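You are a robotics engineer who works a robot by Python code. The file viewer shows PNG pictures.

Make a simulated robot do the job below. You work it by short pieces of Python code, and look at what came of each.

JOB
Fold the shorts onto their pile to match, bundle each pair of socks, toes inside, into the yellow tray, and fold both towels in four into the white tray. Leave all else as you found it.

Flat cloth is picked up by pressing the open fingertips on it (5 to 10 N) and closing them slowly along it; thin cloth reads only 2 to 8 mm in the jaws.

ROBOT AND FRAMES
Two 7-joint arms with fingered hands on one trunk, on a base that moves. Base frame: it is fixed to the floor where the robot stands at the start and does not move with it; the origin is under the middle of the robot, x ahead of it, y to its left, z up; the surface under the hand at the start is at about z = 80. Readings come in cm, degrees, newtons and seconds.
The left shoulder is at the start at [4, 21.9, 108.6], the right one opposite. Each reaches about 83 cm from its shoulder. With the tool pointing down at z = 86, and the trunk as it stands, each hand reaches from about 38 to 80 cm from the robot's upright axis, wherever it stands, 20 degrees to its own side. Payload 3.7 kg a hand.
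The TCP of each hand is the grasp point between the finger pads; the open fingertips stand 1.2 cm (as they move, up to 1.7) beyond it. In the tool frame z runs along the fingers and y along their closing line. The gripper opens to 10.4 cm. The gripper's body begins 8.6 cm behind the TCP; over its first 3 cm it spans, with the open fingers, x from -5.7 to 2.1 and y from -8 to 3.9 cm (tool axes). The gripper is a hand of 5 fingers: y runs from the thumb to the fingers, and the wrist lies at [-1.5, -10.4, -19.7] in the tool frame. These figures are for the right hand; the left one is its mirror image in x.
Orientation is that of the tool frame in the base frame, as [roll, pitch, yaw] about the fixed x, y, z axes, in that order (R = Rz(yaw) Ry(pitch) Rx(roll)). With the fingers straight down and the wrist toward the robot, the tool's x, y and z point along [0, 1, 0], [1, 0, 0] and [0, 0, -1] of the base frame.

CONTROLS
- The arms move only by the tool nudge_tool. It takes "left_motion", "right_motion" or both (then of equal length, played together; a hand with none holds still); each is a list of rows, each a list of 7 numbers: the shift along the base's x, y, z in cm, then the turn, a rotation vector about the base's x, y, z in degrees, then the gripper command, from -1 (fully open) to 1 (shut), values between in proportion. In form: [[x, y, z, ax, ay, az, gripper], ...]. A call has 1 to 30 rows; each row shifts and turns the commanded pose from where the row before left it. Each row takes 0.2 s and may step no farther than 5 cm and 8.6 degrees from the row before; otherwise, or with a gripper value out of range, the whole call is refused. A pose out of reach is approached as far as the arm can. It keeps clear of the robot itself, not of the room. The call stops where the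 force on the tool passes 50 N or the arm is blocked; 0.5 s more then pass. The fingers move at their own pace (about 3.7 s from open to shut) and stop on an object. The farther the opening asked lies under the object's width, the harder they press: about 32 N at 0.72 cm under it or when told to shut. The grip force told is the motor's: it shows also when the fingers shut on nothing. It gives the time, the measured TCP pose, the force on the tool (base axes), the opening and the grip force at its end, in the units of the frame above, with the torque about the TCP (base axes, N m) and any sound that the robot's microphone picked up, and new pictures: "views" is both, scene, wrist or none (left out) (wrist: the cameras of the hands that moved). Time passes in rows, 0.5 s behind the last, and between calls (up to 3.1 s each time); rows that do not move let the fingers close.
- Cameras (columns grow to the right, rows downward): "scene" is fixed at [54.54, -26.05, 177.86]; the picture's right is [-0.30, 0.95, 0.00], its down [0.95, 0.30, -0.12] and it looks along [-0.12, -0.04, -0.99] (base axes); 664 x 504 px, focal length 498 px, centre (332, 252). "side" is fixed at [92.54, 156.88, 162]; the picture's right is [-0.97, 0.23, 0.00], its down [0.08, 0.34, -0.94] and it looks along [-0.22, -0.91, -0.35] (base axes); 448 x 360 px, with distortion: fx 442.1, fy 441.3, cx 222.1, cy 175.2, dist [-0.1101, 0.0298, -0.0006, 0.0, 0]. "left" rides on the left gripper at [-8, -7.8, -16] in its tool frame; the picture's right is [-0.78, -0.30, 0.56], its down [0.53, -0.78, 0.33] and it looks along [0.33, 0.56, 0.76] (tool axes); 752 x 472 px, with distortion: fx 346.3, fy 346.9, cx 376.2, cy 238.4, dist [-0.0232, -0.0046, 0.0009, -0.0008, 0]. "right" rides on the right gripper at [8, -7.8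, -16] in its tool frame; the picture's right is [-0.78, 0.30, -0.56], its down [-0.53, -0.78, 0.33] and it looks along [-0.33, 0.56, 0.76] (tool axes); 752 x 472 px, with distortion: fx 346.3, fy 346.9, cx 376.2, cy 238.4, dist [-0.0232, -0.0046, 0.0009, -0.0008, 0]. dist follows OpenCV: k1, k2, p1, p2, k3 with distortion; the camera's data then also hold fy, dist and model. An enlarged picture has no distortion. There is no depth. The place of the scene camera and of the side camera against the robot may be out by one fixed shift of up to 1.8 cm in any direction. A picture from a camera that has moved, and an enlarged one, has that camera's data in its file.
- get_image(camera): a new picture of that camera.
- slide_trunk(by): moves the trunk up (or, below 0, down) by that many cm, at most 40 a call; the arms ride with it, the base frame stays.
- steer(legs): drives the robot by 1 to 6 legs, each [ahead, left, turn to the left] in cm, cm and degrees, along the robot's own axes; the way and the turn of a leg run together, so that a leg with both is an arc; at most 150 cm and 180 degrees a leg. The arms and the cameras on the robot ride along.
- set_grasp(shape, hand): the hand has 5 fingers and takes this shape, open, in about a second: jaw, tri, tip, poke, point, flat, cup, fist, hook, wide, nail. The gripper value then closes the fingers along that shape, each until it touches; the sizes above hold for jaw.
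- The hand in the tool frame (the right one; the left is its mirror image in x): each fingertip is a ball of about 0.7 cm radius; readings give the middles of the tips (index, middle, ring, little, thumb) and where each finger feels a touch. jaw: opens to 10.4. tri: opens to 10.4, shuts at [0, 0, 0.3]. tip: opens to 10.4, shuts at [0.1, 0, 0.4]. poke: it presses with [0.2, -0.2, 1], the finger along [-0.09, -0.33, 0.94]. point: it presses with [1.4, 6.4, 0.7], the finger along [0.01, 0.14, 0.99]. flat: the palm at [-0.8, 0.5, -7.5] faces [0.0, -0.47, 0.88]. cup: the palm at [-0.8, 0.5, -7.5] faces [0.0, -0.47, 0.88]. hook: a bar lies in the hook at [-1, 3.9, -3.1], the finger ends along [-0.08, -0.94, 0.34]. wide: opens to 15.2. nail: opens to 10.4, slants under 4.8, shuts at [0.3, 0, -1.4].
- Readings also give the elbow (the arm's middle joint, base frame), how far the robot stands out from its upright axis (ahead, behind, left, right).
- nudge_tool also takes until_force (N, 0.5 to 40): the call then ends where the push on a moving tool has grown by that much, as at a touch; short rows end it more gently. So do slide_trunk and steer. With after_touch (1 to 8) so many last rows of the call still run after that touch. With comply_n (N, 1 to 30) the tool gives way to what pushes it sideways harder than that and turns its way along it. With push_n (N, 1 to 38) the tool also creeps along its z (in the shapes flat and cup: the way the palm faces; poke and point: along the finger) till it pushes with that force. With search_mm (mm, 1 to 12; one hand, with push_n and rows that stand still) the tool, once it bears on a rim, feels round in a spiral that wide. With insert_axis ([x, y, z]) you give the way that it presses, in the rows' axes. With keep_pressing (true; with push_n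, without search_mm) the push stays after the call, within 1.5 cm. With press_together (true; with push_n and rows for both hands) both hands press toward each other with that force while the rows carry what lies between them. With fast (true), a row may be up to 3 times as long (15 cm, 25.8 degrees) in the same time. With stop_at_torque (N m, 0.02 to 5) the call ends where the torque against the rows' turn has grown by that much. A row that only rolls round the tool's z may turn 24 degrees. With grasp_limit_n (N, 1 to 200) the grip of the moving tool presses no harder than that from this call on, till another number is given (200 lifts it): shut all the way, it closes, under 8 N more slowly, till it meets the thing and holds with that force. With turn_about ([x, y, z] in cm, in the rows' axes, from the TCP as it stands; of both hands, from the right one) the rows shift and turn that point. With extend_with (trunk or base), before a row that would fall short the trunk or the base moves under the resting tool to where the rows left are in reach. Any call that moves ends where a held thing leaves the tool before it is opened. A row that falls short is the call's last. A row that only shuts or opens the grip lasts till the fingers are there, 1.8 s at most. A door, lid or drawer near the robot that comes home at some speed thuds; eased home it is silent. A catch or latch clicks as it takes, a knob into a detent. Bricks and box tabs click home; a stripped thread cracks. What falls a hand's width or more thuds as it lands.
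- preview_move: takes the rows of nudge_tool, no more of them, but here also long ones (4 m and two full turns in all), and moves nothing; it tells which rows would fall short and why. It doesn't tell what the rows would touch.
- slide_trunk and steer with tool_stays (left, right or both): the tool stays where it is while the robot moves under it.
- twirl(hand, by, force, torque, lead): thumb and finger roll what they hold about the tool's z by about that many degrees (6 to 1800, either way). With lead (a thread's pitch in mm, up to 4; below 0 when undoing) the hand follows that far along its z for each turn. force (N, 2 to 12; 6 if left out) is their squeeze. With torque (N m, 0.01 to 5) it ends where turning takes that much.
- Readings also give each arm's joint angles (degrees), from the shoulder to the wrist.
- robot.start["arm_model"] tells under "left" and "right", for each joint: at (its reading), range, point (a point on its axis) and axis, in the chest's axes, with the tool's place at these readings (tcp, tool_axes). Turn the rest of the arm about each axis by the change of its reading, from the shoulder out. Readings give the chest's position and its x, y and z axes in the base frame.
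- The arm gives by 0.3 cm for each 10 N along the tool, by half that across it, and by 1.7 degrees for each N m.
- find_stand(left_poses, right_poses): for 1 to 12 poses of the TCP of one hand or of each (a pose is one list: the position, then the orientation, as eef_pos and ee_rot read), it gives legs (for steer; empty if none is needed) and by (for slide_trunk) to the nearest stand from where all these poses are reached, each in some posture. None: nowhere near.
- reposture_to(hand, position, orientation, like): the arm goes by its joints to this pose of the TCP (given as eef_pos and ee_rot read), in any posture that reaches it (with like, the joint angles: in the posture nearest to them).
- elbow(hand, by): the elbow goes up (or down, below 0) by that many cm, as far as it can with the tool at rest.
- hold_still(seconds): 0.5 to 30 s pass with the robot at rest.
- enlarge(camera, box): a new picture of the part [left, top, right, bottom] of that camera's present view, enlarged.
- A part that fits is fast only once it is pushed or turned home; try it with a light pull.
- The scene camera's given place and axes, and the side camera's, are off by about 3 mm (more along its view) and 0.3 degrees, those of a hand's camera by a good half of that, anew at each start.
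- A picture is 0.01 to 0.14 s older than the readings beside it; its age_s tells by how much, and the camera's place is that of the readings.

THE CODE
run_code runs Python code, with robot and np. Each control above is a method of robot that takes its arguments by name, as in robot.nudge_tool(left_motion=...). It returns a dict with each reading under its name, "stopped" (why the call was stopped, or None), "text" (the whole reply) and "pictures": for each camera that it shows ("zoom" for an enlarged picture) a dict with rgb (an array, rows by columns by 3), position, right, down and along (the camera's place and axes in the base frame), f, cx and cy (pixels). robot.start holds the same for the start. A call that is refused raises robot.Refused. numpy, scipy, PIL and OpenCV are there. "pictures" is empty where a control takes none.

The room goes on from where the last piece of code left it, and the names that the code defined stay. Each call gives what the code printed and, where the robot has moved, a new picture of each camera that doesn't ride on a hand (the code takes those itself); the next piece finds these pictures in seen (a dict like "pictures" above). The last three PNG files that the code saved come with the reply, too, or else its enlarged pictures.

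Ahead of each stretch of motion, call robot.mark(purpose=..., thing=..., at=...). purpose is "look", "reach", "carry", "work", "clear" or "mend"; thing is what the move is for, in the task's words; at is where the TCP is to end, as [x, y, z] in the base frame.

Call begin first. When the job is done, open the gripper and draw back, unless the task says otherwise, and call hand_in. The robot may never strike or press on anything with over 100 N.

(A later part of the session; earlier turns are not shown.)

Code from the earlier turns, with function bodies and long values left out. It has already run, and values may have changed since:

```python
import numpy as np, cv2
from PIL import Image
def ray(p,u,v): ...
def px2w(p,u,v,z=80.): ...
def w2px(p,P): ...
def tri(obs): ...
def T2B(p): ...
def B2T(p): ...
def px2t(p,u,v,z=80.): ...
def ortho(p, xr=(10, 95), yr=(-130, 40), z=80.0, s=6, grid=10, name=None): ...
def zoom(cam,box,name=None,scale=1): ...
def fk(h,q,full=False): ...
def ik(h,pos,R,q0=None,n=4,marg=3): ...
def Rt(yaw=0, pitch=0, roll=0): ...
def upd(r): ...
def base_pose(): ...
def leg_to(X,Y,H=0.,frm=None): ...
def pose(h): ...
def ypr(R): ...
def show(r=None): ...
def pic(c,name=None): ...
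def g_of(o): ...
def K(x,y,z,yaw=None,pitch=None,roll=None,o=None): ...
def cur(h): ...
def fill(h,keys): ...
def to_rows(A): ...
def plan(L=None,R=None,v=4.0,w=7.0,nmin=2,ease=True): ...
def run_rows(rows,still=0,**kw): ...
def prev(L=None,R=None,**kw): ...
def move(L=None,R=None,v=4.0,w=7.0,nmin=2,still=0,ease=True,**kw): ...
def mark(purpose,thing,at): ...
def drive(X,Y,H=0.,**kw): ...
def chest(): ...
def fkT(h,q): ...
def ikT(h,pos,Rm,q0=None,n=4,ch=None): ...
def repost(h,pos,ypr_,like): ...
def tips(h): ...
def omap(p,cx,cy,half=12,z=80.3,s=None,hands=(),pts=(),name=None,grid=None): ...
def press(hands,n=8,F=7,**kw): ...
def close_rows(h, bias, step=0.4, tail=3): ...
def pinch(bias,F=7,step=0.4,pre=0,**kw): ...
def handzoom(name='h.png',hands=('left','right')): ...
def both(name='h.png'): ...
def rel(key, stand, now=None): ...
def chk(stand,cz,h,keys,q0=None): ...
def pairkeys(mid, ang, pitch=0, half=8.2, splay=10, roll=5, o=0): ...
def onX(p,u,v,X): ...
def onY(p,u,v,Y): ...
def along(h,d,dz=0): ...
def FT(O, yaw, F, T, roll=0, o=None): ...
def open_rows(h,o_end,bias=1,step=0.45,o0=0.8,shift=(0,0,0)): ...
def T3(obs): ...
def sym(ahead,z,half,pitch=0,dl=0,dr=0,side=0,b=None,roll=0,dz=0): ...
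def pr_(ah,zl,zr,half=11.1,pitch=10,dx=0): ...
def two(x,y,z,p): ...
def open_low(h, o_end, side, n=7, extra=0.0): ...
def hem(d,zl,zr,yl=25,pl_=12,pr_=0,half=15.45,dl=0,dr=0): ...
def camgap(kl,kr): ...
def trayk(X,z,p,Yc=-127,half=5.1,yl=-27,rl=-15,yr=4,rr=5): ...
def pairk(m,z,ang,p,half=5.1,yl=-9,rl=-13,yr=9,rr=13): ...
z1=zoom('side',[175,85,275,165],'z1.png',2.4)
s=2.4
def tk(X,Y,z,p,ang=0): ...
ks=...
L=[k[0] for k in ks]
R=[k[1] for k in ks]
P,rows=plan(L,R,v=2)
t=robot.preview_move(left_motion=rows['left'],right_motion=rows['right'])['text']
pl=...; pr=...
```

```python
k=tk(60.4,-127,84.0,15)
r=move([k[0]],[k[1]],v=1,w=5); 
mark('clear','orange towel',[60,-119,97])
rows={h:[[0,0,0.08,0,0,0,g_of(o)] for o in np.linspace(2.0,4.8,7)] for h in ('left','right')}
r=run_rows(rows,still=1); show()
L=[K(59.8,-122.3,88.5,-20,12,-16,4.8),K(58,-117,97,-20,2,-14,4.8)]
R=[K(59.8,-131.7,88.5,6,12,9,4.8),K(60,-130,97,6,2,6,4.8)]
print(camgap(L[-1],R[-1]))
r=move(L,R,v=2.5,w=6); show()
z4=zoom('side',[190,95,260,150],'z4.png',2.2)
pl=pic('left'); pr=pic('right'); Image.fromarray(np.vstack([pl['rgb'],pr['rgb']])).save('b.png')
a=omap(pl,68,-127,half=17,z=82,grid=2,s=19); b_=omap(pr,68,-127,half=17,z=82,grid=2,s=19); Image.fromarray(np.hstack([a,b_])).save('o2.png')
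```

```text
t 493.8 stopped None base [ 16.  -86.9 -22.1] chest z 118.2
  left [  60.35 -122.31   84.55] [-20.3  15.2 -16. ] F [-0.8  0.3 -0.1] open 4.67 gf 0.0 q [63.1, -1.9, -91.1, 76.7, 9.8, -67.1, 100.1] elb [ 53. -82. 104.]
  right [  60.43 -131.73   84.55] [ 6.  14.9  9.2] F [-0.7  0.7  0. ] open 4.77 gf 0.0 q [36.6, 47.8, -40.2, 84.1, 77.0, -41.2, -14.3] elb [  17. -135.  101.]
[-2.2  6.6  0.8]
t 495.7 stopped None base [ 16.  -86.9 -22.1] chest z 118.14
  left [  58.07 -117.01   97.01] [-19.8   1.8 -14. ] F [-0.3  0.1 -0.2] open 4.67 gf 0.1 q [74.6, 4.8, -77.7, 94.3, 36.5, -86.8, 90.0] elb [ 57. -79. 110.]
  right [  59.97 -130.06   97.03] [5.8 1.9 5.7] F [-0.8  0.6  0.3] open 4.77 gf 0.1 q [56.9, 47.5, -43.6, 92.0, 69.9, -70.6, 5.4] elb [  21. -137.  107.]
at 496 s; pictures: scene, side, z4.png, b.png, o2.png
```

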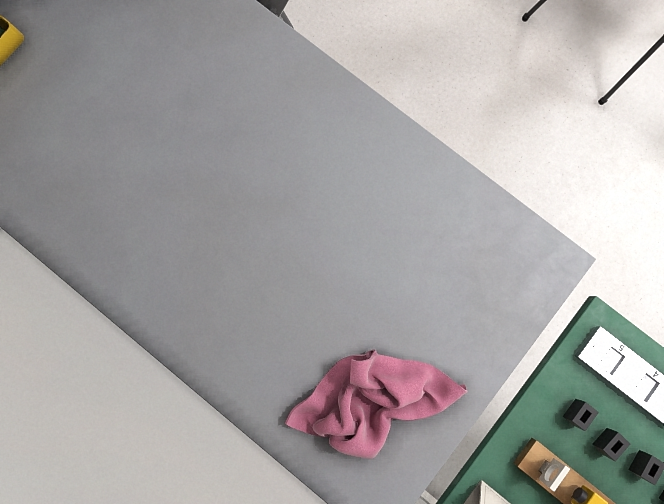

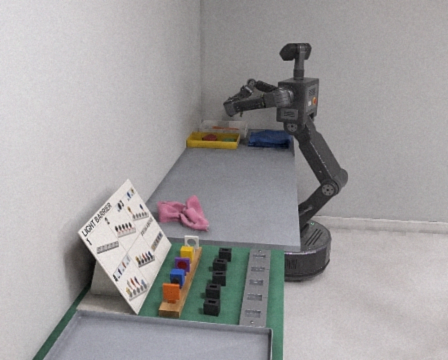

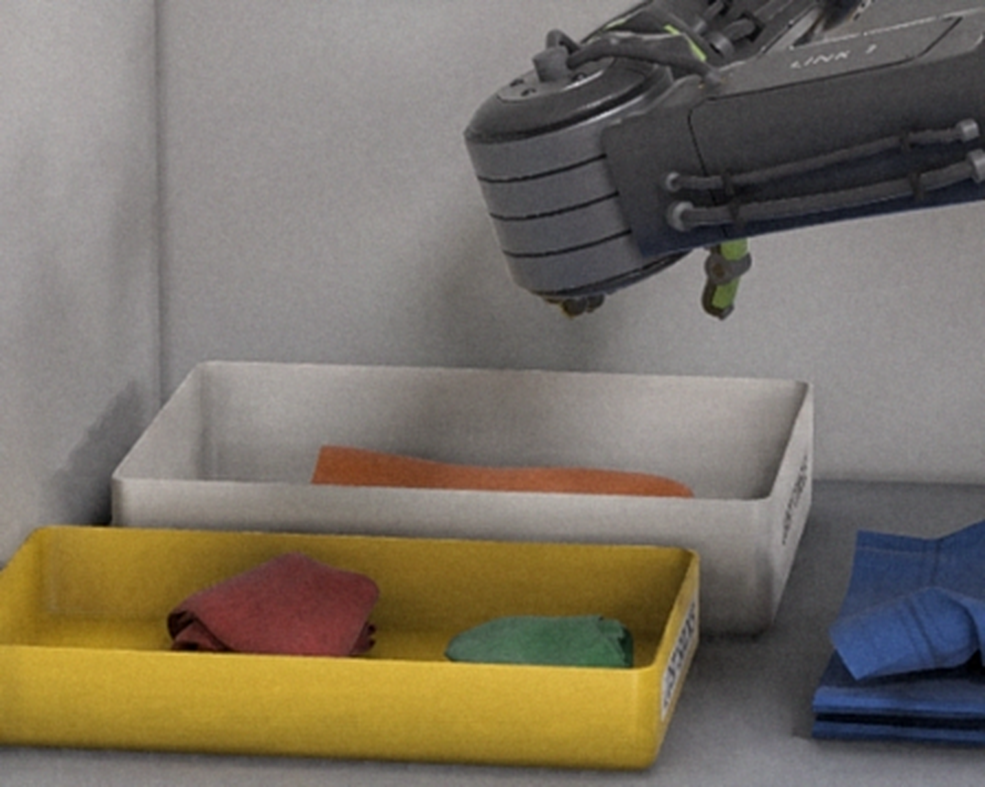

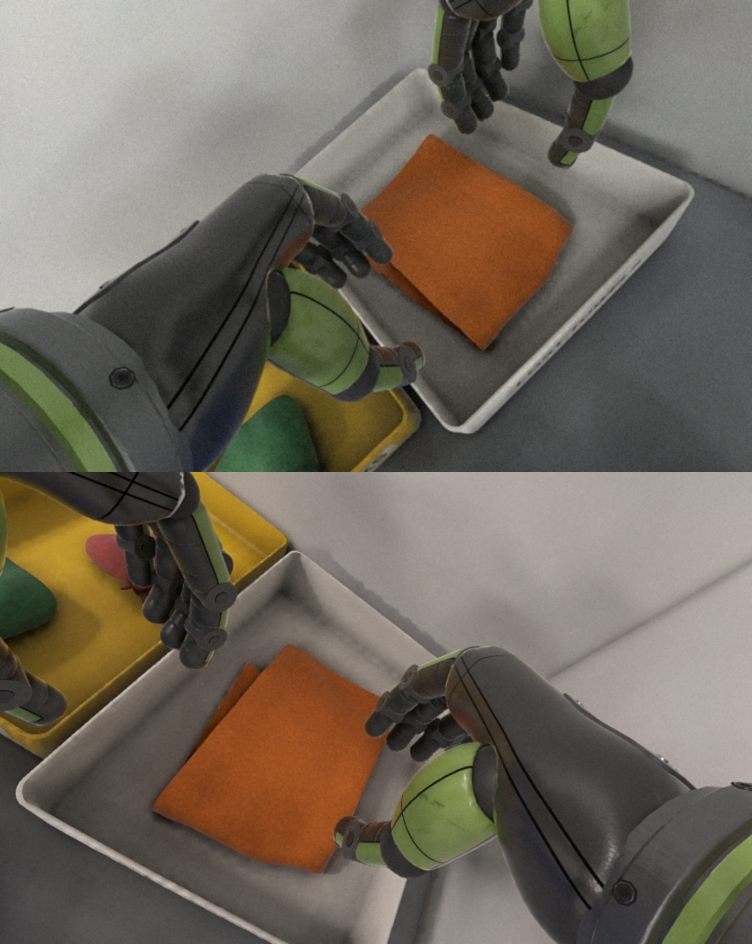

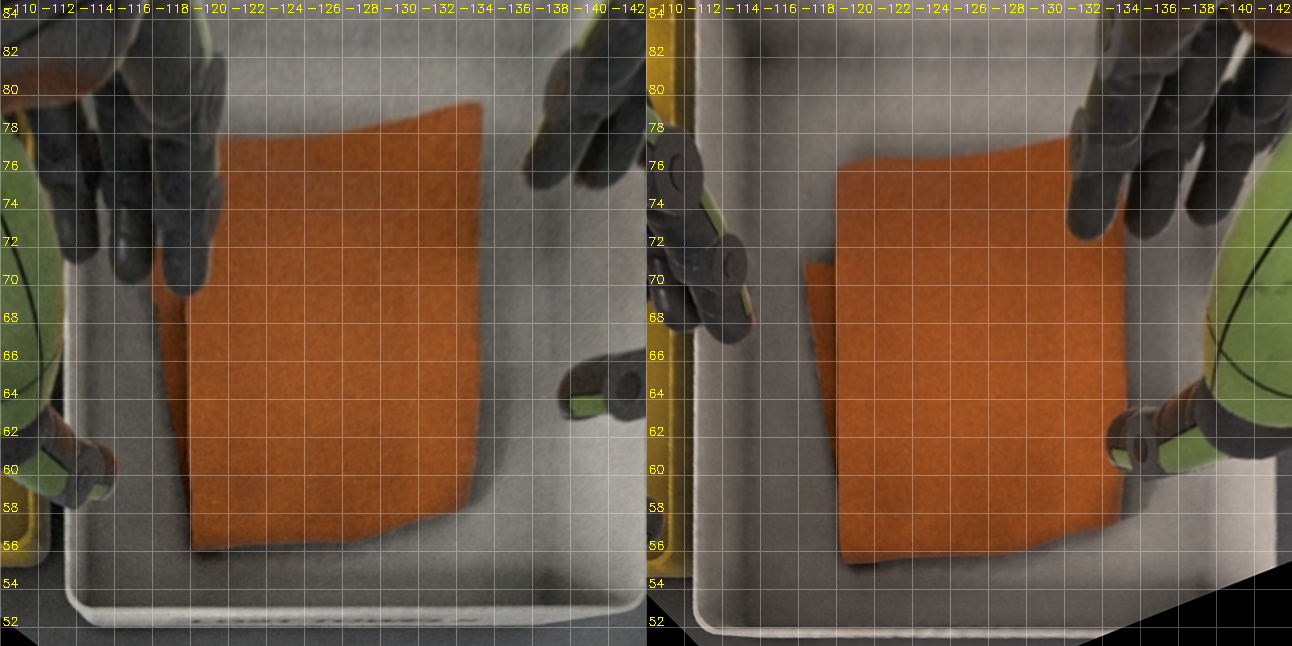

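```python
z1=zoom('right',[130,150,410,420],None); z2=zoom('left',[350,115,600,370],None)
def enh(im,name,s=1.5):
    im=im.astype(float); m=(im[...,0]>1.5*im[...,1])&(im[...,0]>60)
    g=cv2.GaussianBlur(im[...,0],(0,0),1.5); lo,hi=np.percentile(g[m],[3,99.5])
    o=np.clip((g-lo)/(hi-lo),0,1)*255; out=im.copy(); out[m]=o[m][:,None]
    I=Image.fromarray(np.hstack([im,out]).astype(np.uint8)); I.resize((int(I.width*s),int(I.height*s))).save(name)
enh(z1['rgb'],'z1.png',1.1); enh(z2['rgb'],'z2.png',1.1)
print(T3([(pl,431,134),(z4,321/2.2,446/2.2)]),T3([(pl,485,350),(pr,154,810-472)]),T3([(pl,572,226),(pr,324,872-472)]))
z3=zoom('side',[208,120,243,135],'z3.png',2.6)
```

```text
(array([  78.1, -134.5,   83.5]), array([0.16, 0.16])) (array([  55.7, -120.5,   81.7]), array([0.3, 0.3])) (array([  58.4, -135.4,   80.6]), array([0.43, 0.43]))
at 496 s; pictures: z1.png, z2.png, z3.png
```

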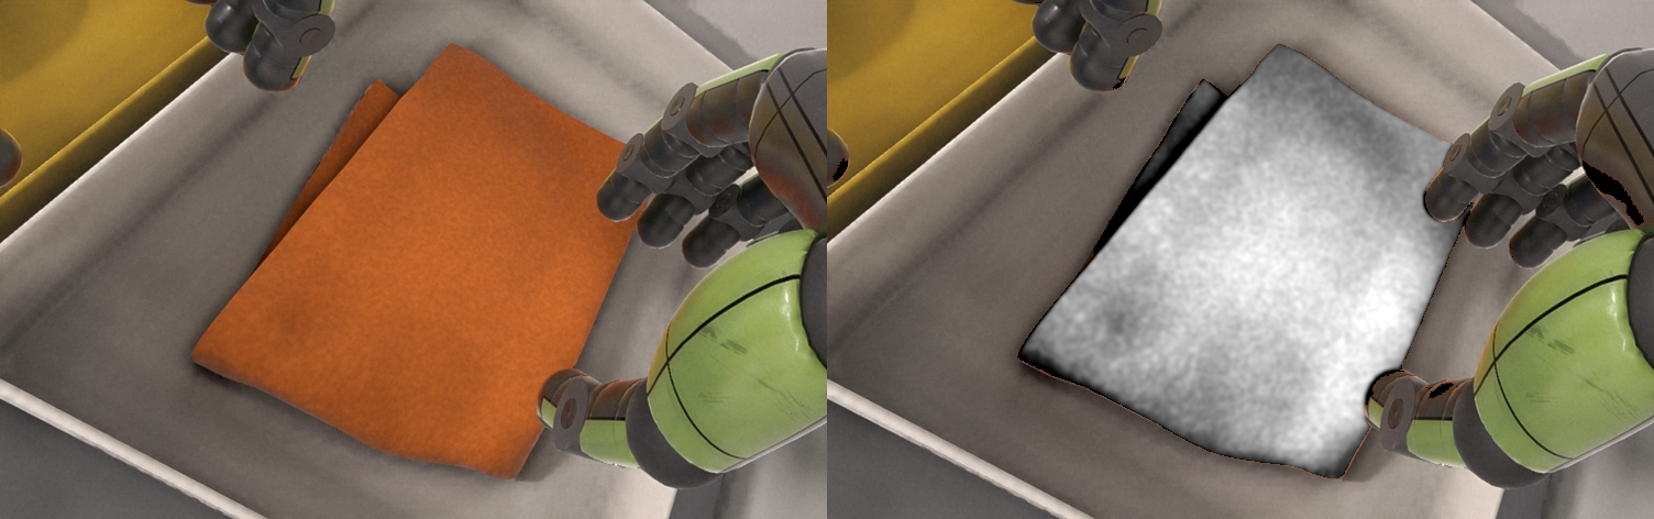

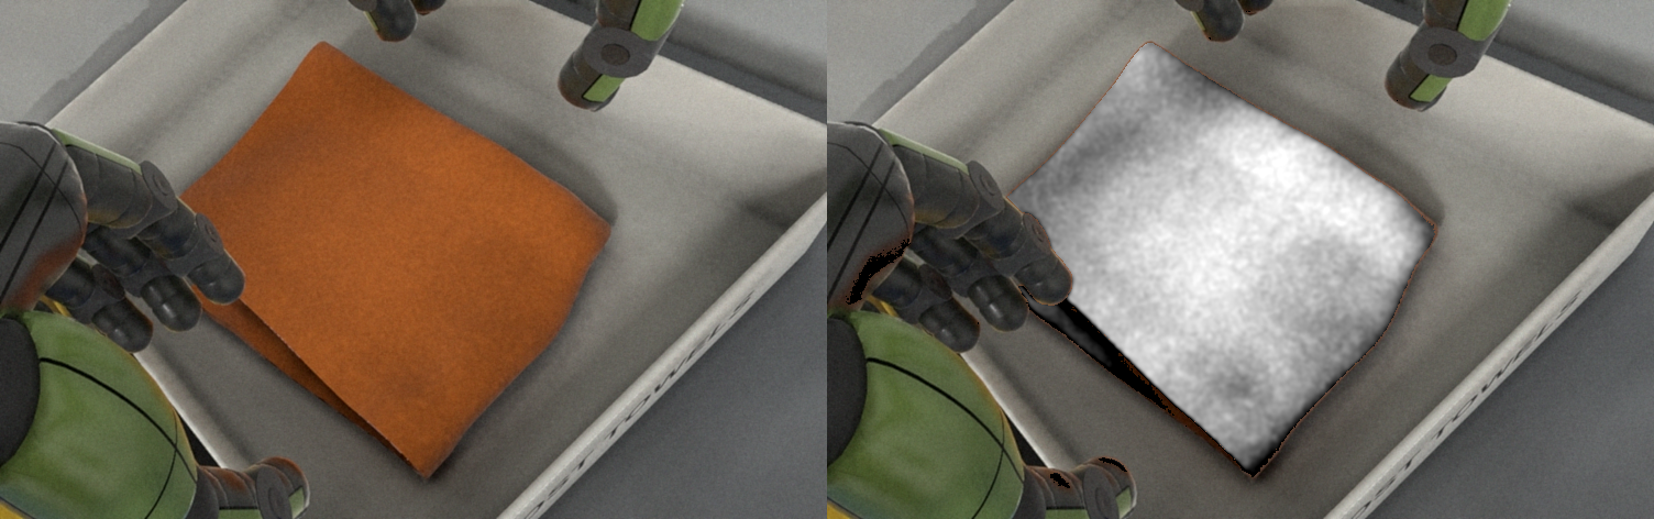

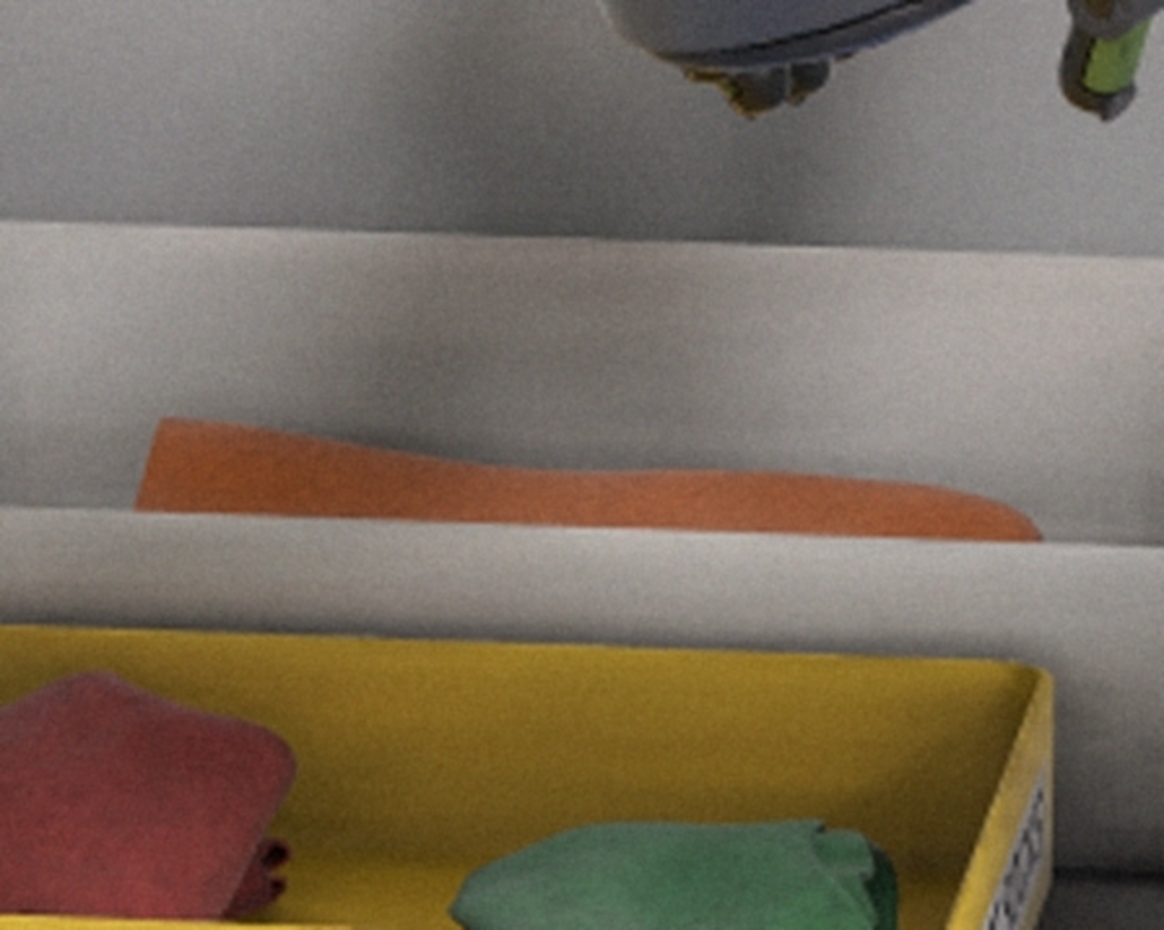

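```python
def hand_pts(h,k):
    o=k[6]; s=1 if h=='right' else -1; y=o/2+0.7
    P=[((0.6,y,0.3),.7),((-1.1,y,0.4),.7),((-2.8,y,0),.7),((-4.3,y,-1.9),.7),((0,-y,0.2),.7),
       ((-4.5,y+1.2,-4),.8),((-4.7,4.5,-7),.9),((-4.6,2.5,-10),1.2),((-4.4,-1,-12),1.4),((0.8,y+1.5,-2.5),.85),((0.9,5,-6),.9),((-1.1,y+1.7,-2.5),.85),((-1.1,5.3,-6),.9),((1,3,-10),1.3),
       ((0.2,-y-1.3,-2),.9),((0.4,-5,-5.5),1.5),((0.5,-5,-8),1.9),((-1.5,-5,-13),3.6),((-1.5,-10.4,-19.7),4.8),((8.4,-8.4,-16.9),1.9),((5,-8,-16.5),.7)]
    Rm=Rt(*k[3:6]); return [(np.array(k[:3])+Rm@np.array([p[0]*s,p[1],p[2]]),r) for p,r in P]
def gap(A,B): return min((round(float(np.linalg.norm(a-b)-ra-rb),1),i,j) for i,(a,ra) in enumerate(A) for j,(b,rb) in enumerate(B))
def traygap(A):
    out=[]
    for i,(a,r) in enumerate(A):
        dz=max(0,a[2]-86.5)
        for nm,d in (('left',-114.7-a[1]),('far',84.5-a[0]),('near',a[0]-53.2),('right',a[1]+140.6)):
            out.append((round(float(np.hypot(d,dz)-r if dz>0 else d-r),1),nm,i) if (d>-1 or dz==0) else (round(float(dz-r),1),nm,i))
    return sorted(out)[:3]
def bytip(h,tip,t,yaw,pitch,roll,o):
    y=o/2+0.7; s=1 if h=='right' else -1
    v={'thumb':(0,-y,0.2),'middle':(-1.1*s,y,0.4),'index':(0.6*s,y,0.3)}[tip]
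    return K(*(np.array(t)-Rt(yaw,pitch,roll)@np.array(v)),yaw,pitch,roll,o)
kr=bytip('right','middle',(63.5,-125,82.9),22,-4,16,0)
print(np.round(kr,1),traygap(hand_pts('right',kr)),hand_pts('right',kr)[18][0].round(1))
for ya,ro in [(-14,8),(-20,5),(-10,10),(-25,8),(-30,12)]:
    for X in (70.3,75):
        kl=bytip('left','thumb',(X,-118.9,82),ya,22,ro,4)
        A=hand_pts('left',kl); print(ya,ro,X,gap(A,hand_pts('right',kr)),traygap(A),[round(a[2],1) for a,_ in A[:3]])
```

```text
[  62.5 -124.4   83.6   22.    -4.    16.     0. ] [(4.7, 'near', 15), (6.0, 'near', 16), (6.9, 'near', 14)] [  56.7 -134.1  102.8]
-14 8 70.3 (-0.2, 19, 16) [(0.6, 'left', 3), (2.0, 'left', 2), (2.0, 'left', 5)] [np.float64(83.9), np.float64(84.0), np.float64(84.6)]
-14 8 75 (-1.1, 19, 17) [(0.6, 'left', 3), (2.0, 'left', 2), (2.0, 'left', 5)] [np.float64(83.9), np.float64(84.0), np.float64(84.6)]
-20 5 70.3 (1.6, 19, 16) [(1.0, 'left', 3), (2.1, 'left', 5), (2.1, 'left', 15)] [np.float64(83.9), np.float64(83.9), np.float64(84.4)]
-20 5 75 (0.9, 19, 17) [(1.0, 'left', 3), (2.1, 'left', 5), (2.1, 'left', 15)] [np.float64(83.9), np.float64(83.9), np.float64(84.4)]
-10 10 70.3 (-1.1, 19, 17) [(0.4, 'left', 3), (1.6, 'left', 2), (2.0, 'left', 5)] [np.float64(83.8), np.float64(84.0), np.float64(84.7)]
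-10 10 75 (-2.0, 19, 17) [(0.4, 'left', 3), (1.6, 'left', 2), (2.0, 'left', 5)] [np.float64(83.8), np.float64(84.0), np.float64(84.7)]
-25 8 70.3 (2.0, 19, 16) [(1.6, 'left', 3), (2.0, 'left', 15), (2.2, 'left', 16)] [np.float64(83.9), np.float64(84.0), np.float64(84.6)]
-25 8 75 (1.0, 19, 16) [(1.6, 'left', 3), (2.0, 'left', 15), (2.2, 'left', 16)] [np.float64(83.9), np.float64(84.0), np.float64(84.6)]
-30 12 70.3 (1.6, 13, 13) [(2.0, 'left', 15), (2.2, 'left', 3), (2.2, 'left', 16)] [np.float64(83.8), np.float64(84.1), np.float64(84.7)]
-30 12 75 (0.7, 19, 16) [(2.0, 'left', 15), (2.2, 'left', 3), (2.2, 'left', 16)] [np.float64(83.8), np.float64(84.1), np.float64(84.7)]
at 496 s; pictures: none, as the robot has not moved
```

```python
kr=bytip('right','middle',(63.3,-125.6,84.4),22,-4,18,0)
kl=bytip('left','thumb',(70.3,-118.9,84.0),-25,22,4,4)
L=[K(68,-118.5,92,-23,14,-5,4),kl]; R=[K(61.5,-127.5,91,16,-2,14,1),kr]
P,rows=plan(L,R,v=2.5); print(min(gap(hand_pts('left',a),hand_pts('right',b)) for a,b in zip(P['left'],P['right'])))
t=robot.preview_move(left_motion=rows['left'],right_motion=rows['right'])['text']; print(t.split('left fingertips')[0])
print(gap(hand_pts('left',bytip('left','thumb',(75,-119.2,82),-25,22,4,4)),hand_pts('right',kr)))
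chk(base_pose(),118.2,'right',R,[56.9, 47.5, -43.6, 92.0, 69.9, -70.6, 5.4])
chk(base_pose(),118.2,'left',[kl,bytip('left','thumb',(75,-119.2,82),-25,22,4,4)],[74.6, 4.8, -77.7, 94.3, 36.5, -86.8, 90.0])
```

```text
(2.6, 19, 19)
every row is in reach

(2.2, 19, 16)
right [61.5, -127.5, 91, 16, -2, 14] err 0.0 [ 56.  38. -44.  73.  79. -72. -13.] elb [  25. -134.  105.]
right [np.float64(62.35354654780986), np.float64(-124.98738399743985), np.float64(85.16741611674802), 22, -4, 18] err 0.0 [ 54.  31. -46.  61.  82. -72. -24.] elb [  28. -131.  103.]
left [np.float64(72.49521521683968), np.float64(-119.93903921747753), np.float64(85.19642285848239), -25, 22, 4] err 0.0 [ 70.  -8. -96.  52.  14. -60.  85.] elb [ 53. -85. 107.]
left [np.float64(77.19521521683969), np.float64(-120.23903921747753), np.float64(83.19642285848239), -25, 22, 4] err 0.0 [ 68. -15. -96.  30.  15. -45.  81.] elb [ 50. -88. 107.]
at 496 s; pictures: scene, side
```

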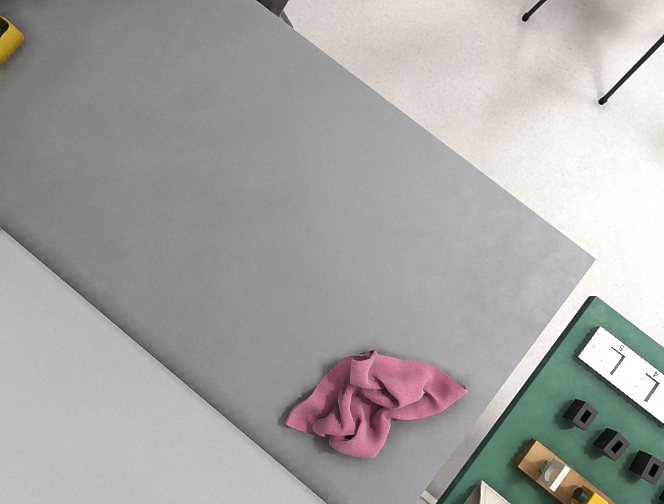

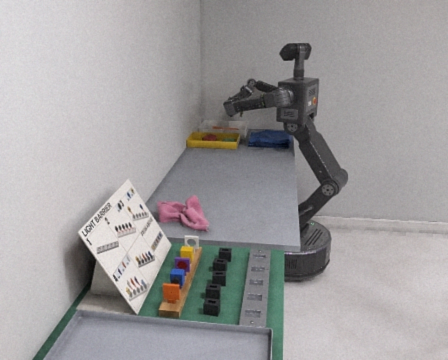

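```python
mark('mend','orange towel',kl[:3])
r=move(L,R,v=2.5,w=6); show()
print(tips('left').round(1),tips('right').round(1))
pl=pic('left'); pr=pic('right'); Image.fromarray(np.vstack([pl['rgb'],pr['rgb']])).save('b.png')
a=omap(pl,71,-122,half=9,z=81.3,grid=2,hands=['left']); b_=omap(pr,71,-122,half=9,z=81.3,grid=2,hands=['left']); Image.fromarray(np.hstack([a,b_])).save('o2.png')
```

```text
t 497.9 stopped None base [ 16.  -86.9 -22.1] chest z 118.11
  left [  72.47 -119.91   85.2 ] [-24.8  21.9   3.8] F [-0.9  0.4 -0.2] open 4.11 gf 0.0 q [69.2, -5.8, -94.0, 56.2, 11.7, -62.3, 84.7] elb [ 53. -84. 107.]
  right [  62.36 -124.87   85.06] [21.8 -3.8 18.1] F [-0.8  0.6 -0.1] open 0.0 gf 11.6 q [53.8, 32.1, -46.3, 64.9, 82.0, -70.7, -21.6] elb [  27. -132.  103.]
[[  74.6 -121.6   85.8]
 [  75.3 -120.    86. ]
 [  75.8 -118.5   86.4]
 [  76.3 -117.1   87.6]
 [  70.2 -118.8   83.9]] [[  62.4 -124.1   84.7]
 [  63.  -125.6   84.3]
 [  63.7 -127.2   84.1]
 [  64.6 -128.8   84.8]
 [  61.8 -125.    84.9]]
at 498 s; pictures: scene, side, b.png, o2.png
```

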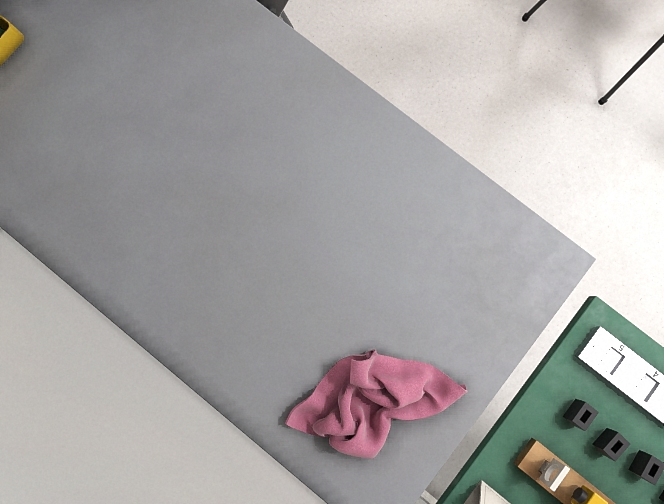

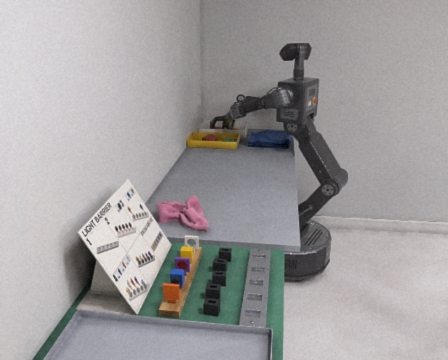

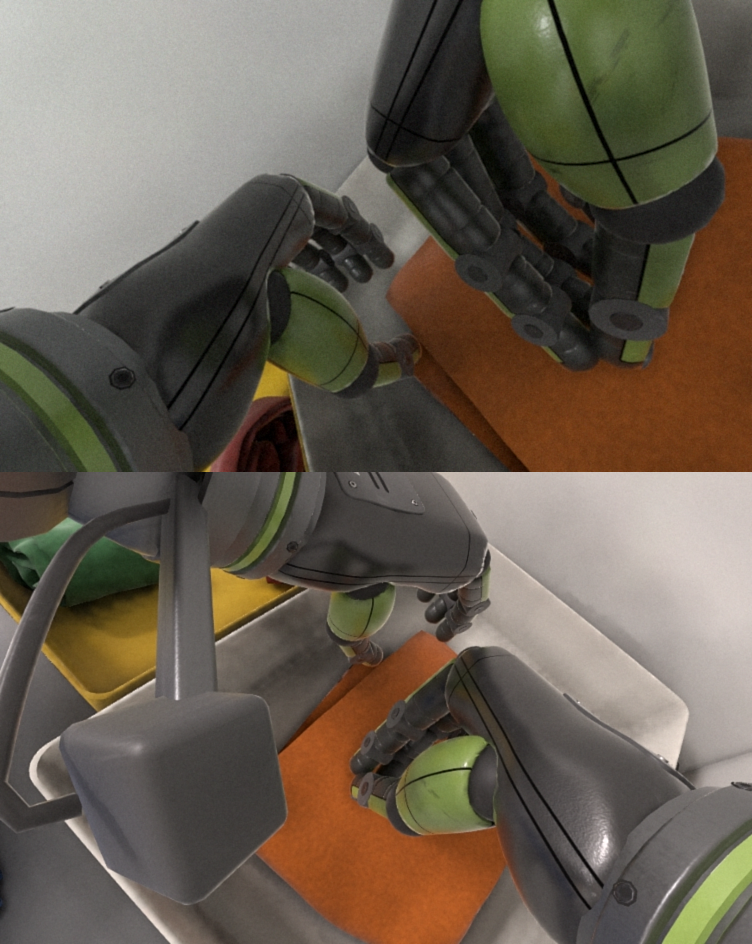

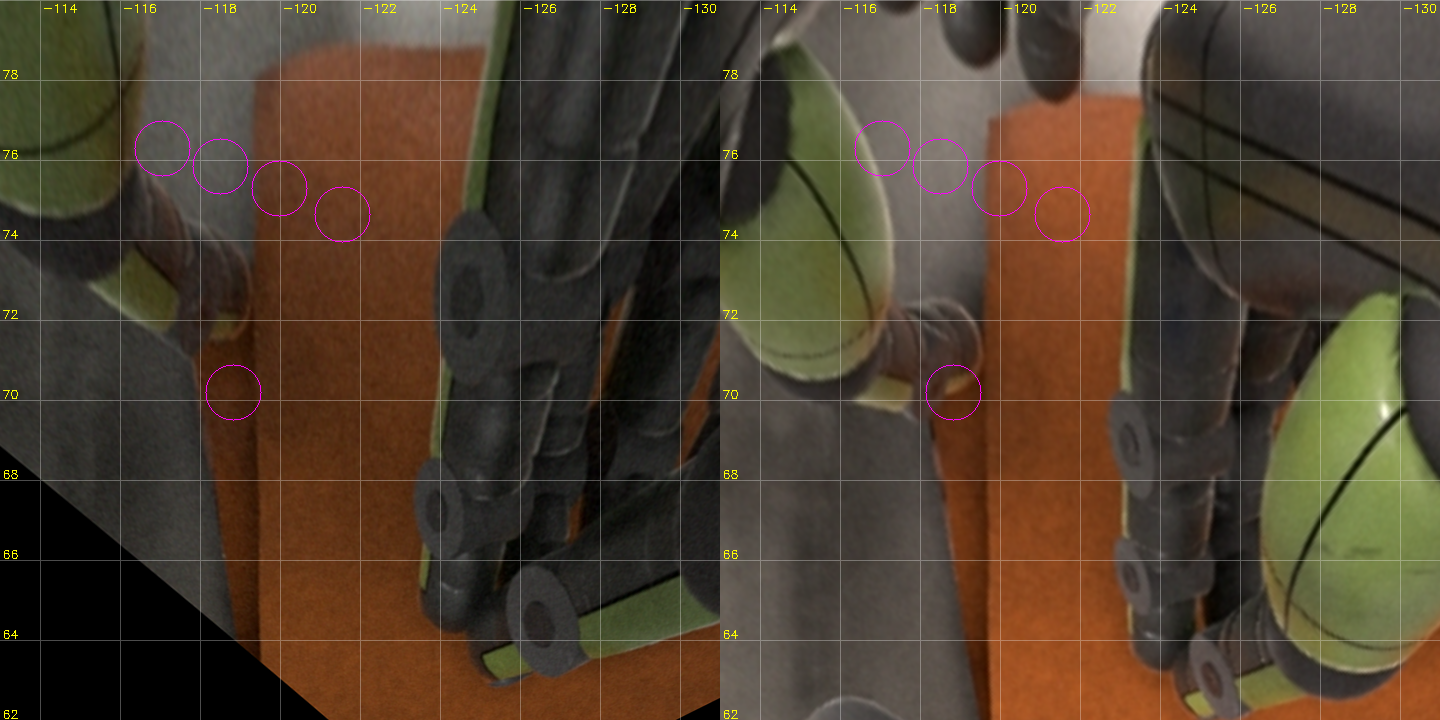

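```python
kl=bytip('left','thumb',(70.7,-118.55,82.35),-25,22,4,4)
c=cur('right'); kr=K(c[0],c[1],c[2]-0.9,22,-4,18,0)
mark('mend','orange towel',[kl[0]+4.6,kl[1],kl[2]-0.3])
r=move([kl],[kr],v=1,ease=False); show()
r=press(['right'],n=6,F=2,keep_pressing=True); show(); print(tips('right').round(1))
g=g_of(4)
rows=[[0,0,0,0,0,0,g]]*5+[[*[float(v) for v in T2B([0.4,0,0])],0,0,0,g]]*6
r=run_rows({'left':rows},push_n=8); show(); print(tips('left').round(1))
pl=pic('left'); pr=pic('right'); Image.fromarray(np.vstack([pl['rgb'],pr['rgb']])).save('b.png')
a=omap(pl,68,-122,half=13,z=81.5,grid=2,hands=['left']); b_=omap(pr,68,-122,half=13,z=81.5,grid=2,hands=['left']); Image.fromarray(np.hstack([a,b_])).save('o2.png')
```

```text
t 498.7 stopped None base [ 16.  -86.9 -22.1] chest z 118.11
  left [  72.97 -119.59   83.45] [-25.   22.1   4.4] F [-0.9  0.2  0.1] open 4.11 gf 0.1 q [67.5, -6.5, -94.6, 53.1, 10.1, -60.1, 85.3] elb [ 53. -84. 106.]
  right [  62.39 -124.95   84.21] [22.3 -3.7 18.2] F [-0.5  0.5 -0.1] open 0.0 gf 2.6 q [53.4, 31.5, -46.3, 63.3, 82.2, -70.3, -23.4] elb [  27. -132.  103.]
t 500.2 stopped None base [ 16.  -86.9 -22.1] chest z 118.11
  left [  72.98 -119.57   83.46] [-25.   22.1   4.4] F [-0.8  0.2  0.1] open 4.11 gf 0.1 q [67.5, -6.5, -94.6, 53.1, 10.0, -60.2, 85.3] elb [ 53. -84. 106.]
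  right [  62.22 -124.78   83.66] [22.3 -4.2 18. ] F [-0.2  0.5  0.2] open 0.0 gf 12.8 q [53.0, 31.4, -46.6, 63.3, 81.8, -70.0, -23.3] elb [  27. -132.  102.]
[[  62.3 -124.    83.4]
 [  62.8 -125.6   83. ]
 [  63.1 -127.3   82.8]
 [  64.1 -128.9   83.5]
 [  62.  -124.9   83.5]]
t 502.9 stopped None base [ 16.  -86.9 -22.1] chest z 118.11
  left [  75.41 -119.79   83.11] [-25.1  21.9   4.3] F [-2.7 -0.1  4.6] open 4.22 gf 0.2 q [67.5, -8.8, -93.4, 44.2, 11.0, -53.7, 82.6] elb [ 52. -85. 106.]
  right [  62.16 -124.63   83.27] [22.3 -4.1 18. ] F [-0.1  0.4  1.6] open 0.0 gf 14.5 q [52.6, 31.1, -46.6, 63.1, 81.6, -69.6, -23.6] elb [  27. -132.  102.]
[[  77.6 -121.4   83.7]
 [  78.2 -119.9   83.9]
 [  78.8 -118.4   84.4]
 [  79.2 -117.    85.6]
 [  73.  -118.7   81.8]]
at 503 s; pictures: scene, side, b.png, o2.png
```

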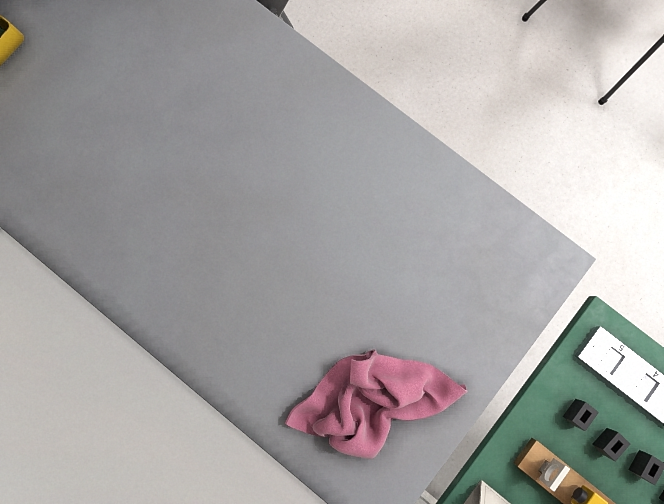

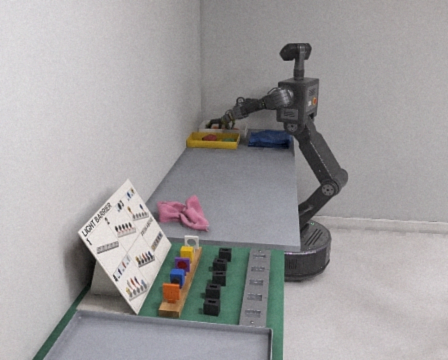

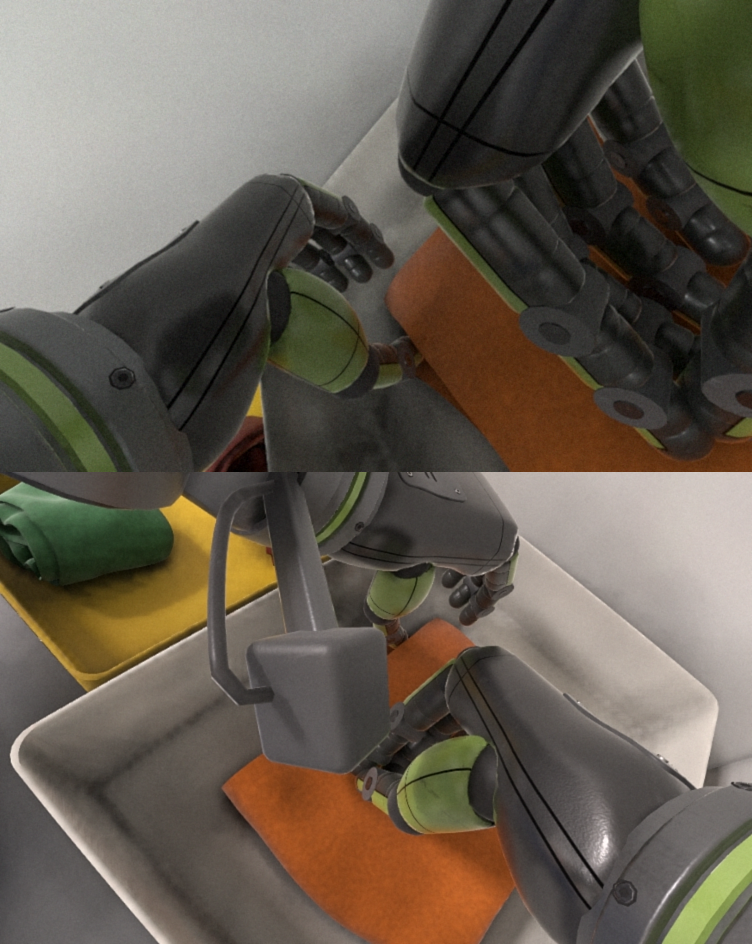

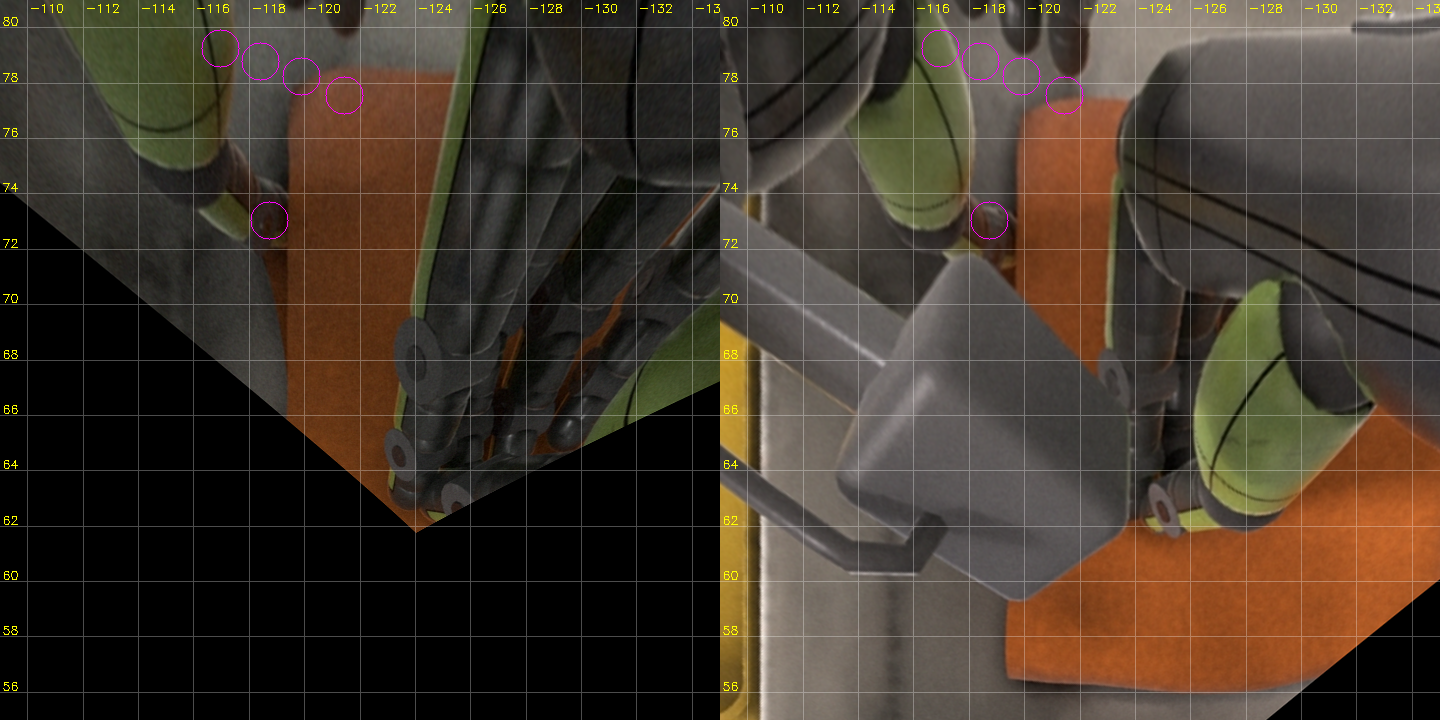

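```python
rows=[[0,0,0,0,0,0,g]]*2+[[*[float(v) for v in T2B([0.38,0,0])],0,0,0,g]]*7
r=run_rows({'left':rows},push_n=7); show(); print(tips('left').round(1))
pl=pic('left'); pr=pic('right'); Image.fromarray(np.vstack([pl['rgb'],pr['rgb']])).save('b.png')
a=omap(pl,68,-122,half=13,z=81.5,grid=2,hands=['left']); b_=omap(pr,68,-122,half=13,z=81.5,grid=2,hands=['left']); Image.fromarray(np.hstack([a,b_])).save('o2.png')
```

```text
t 505.2 stopped None base [ 16.  -86.9 -22.1] chest z 118.11
  left [  77.89 -119.88   83.15] [-25.   21.7   4.2] F [-4.5 -1.3  4.1] open 4.02 gf 0.1 q [67.8, -11.7, -92.0, 34.2, 12.7, -46.9, 79.1] elb [ 51. -87. 106.]
  right [  62.12 -124.66   83.23] [22.3 -4.1 18. ] F [1.1 1.6 2.1] open 0.0 gf 13.9 q [52.6, 31.1, -46.6, 63.0, 81.7, -69.6, -23.7] elb [  27. -132.  102.]
[[  80.  -121.5   83.8]
 [  80.7 -120.    83.9]
 [  81.3 -118.5   84.4]
 [  81.7 -117.1   85.6]
 [  75.5 -118.8   81.8]]
at 505 s; pictures: scene, side, b.png, o2.png
```

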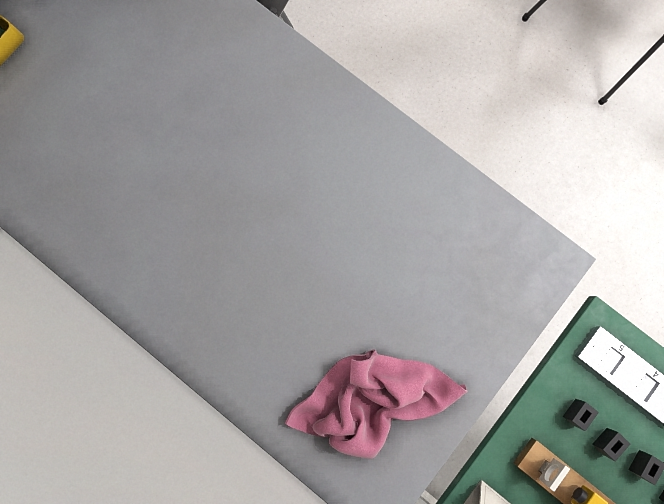

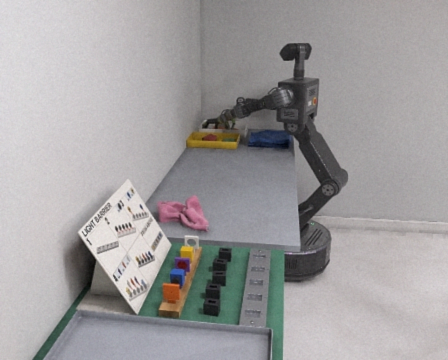

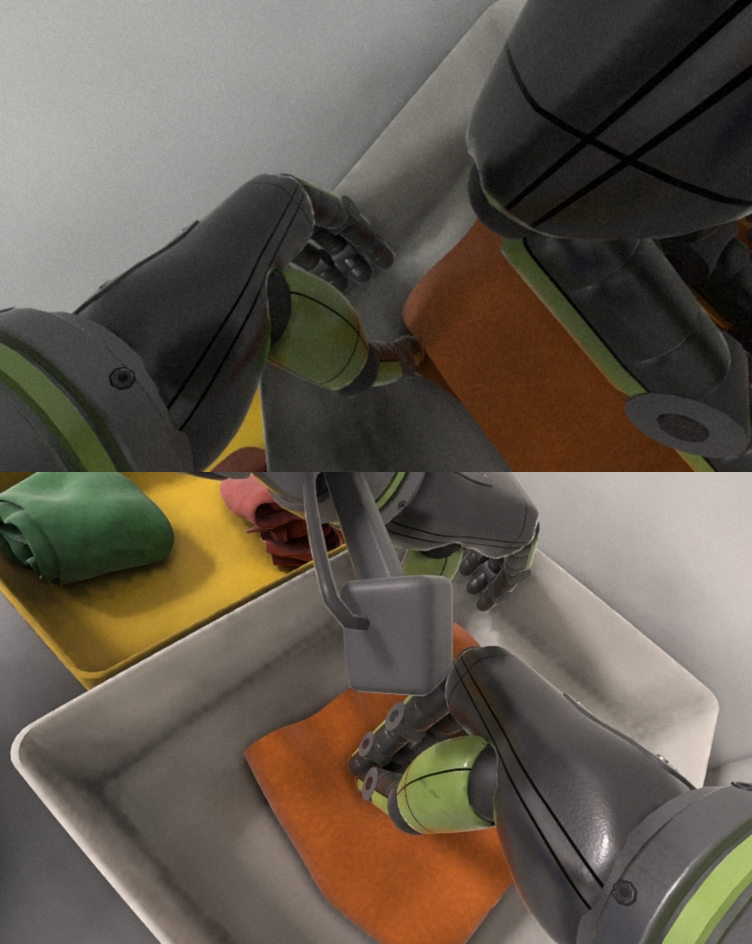

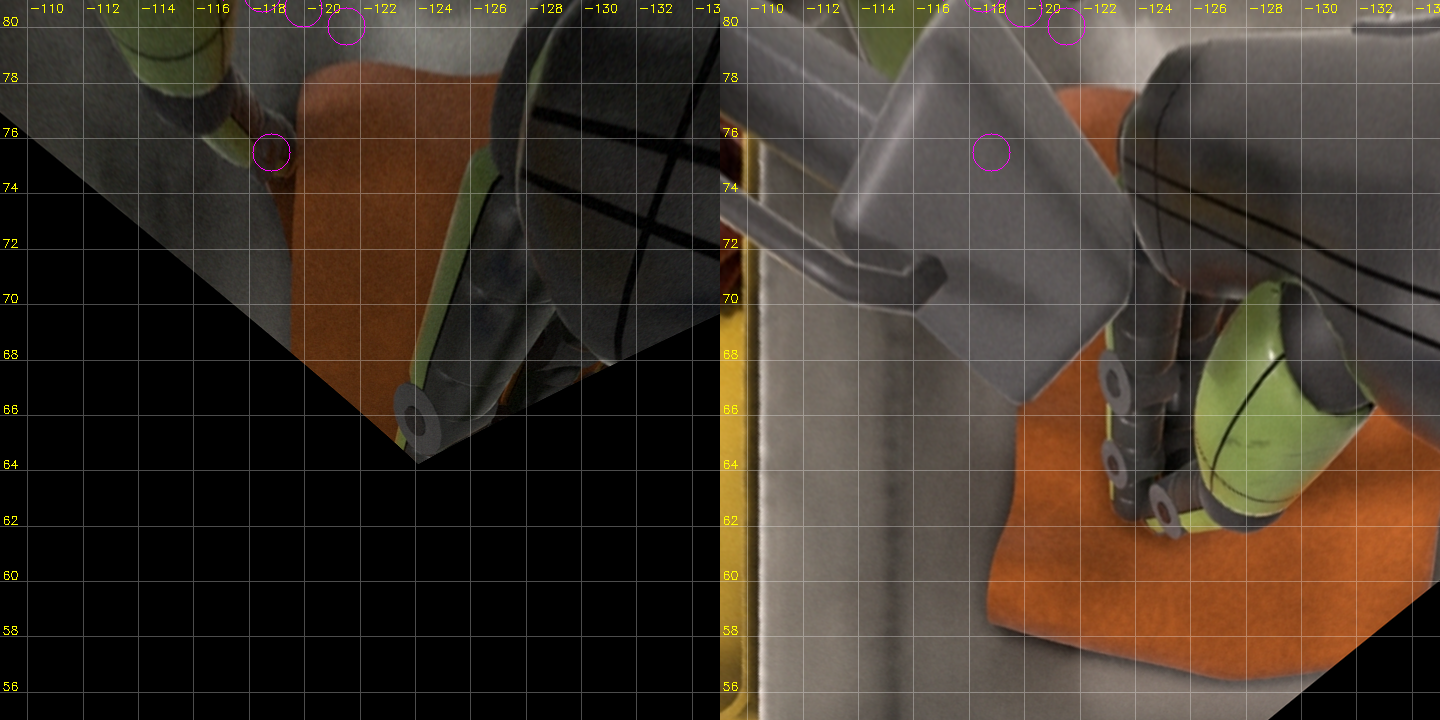

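```python
cl=cur('left'); cr=cur('right')
L=[K(cl[0]-0.3,cl[1]+0.2,88,-25,20,2,4),K(70,-108,97,-40,5,-8,4.5)]
R=[K(cr[0],cr[1]-0.3,87.5,22,-4,18,1),K(61,-127,97,8,0,8,4.5)]
P,rows=plan(L,R,v=2.5); print(min(gap(hand_pts('left',a),hand_pts('right',b)) for a,b in zip(P['left'],P['right'])))
mark('clear','orange towel',L[-1][:3])
r=move(L,R,v=2.5,w=6); show()
pl=pic('left'); pr=pic('right'); Image.fromarray(np.vstack([pl['rgb'],pr['rgb']])).save('b.png')
a=omap(pl,68,-127,half=17,z=82,grid=2,s=19); b_=omap(pr,68,-127,half=17,z=82,grid=2,s=19); Image.fromarray(np.hstack([a,b_])).save('o2.png')
z3=zoom('side',[200,112,250,140],'z3.png',2.4)
```

```text
(2.9, 19, 13)
t 508.3 stopped None base [ 16.  -86.9 -22.1] chest z 118.19
  left [  70.24 -107.81   96.8 ] [-40.2   5.7  -8.1] F [-0.8  0.1  0. ] open 4.5 gf 0.0 q [78.8, 26.8, -80.0, 92.1, 52.3, -60.9, 54.3] elb [ 59. -67. 113.]
  right [  60.95 -126.95   97.02] [7.9 0.1 7.8] F [-0.7  0.7  0. ] open 4.42 gf 0.1 q [57.8, 43.1, -43.6, 90.7, 69.7, -73.8, 6.3] elb [  24. -136.  107.]
at 508 s; pictures: scene, side, b.png, o2.png, z3.png
```

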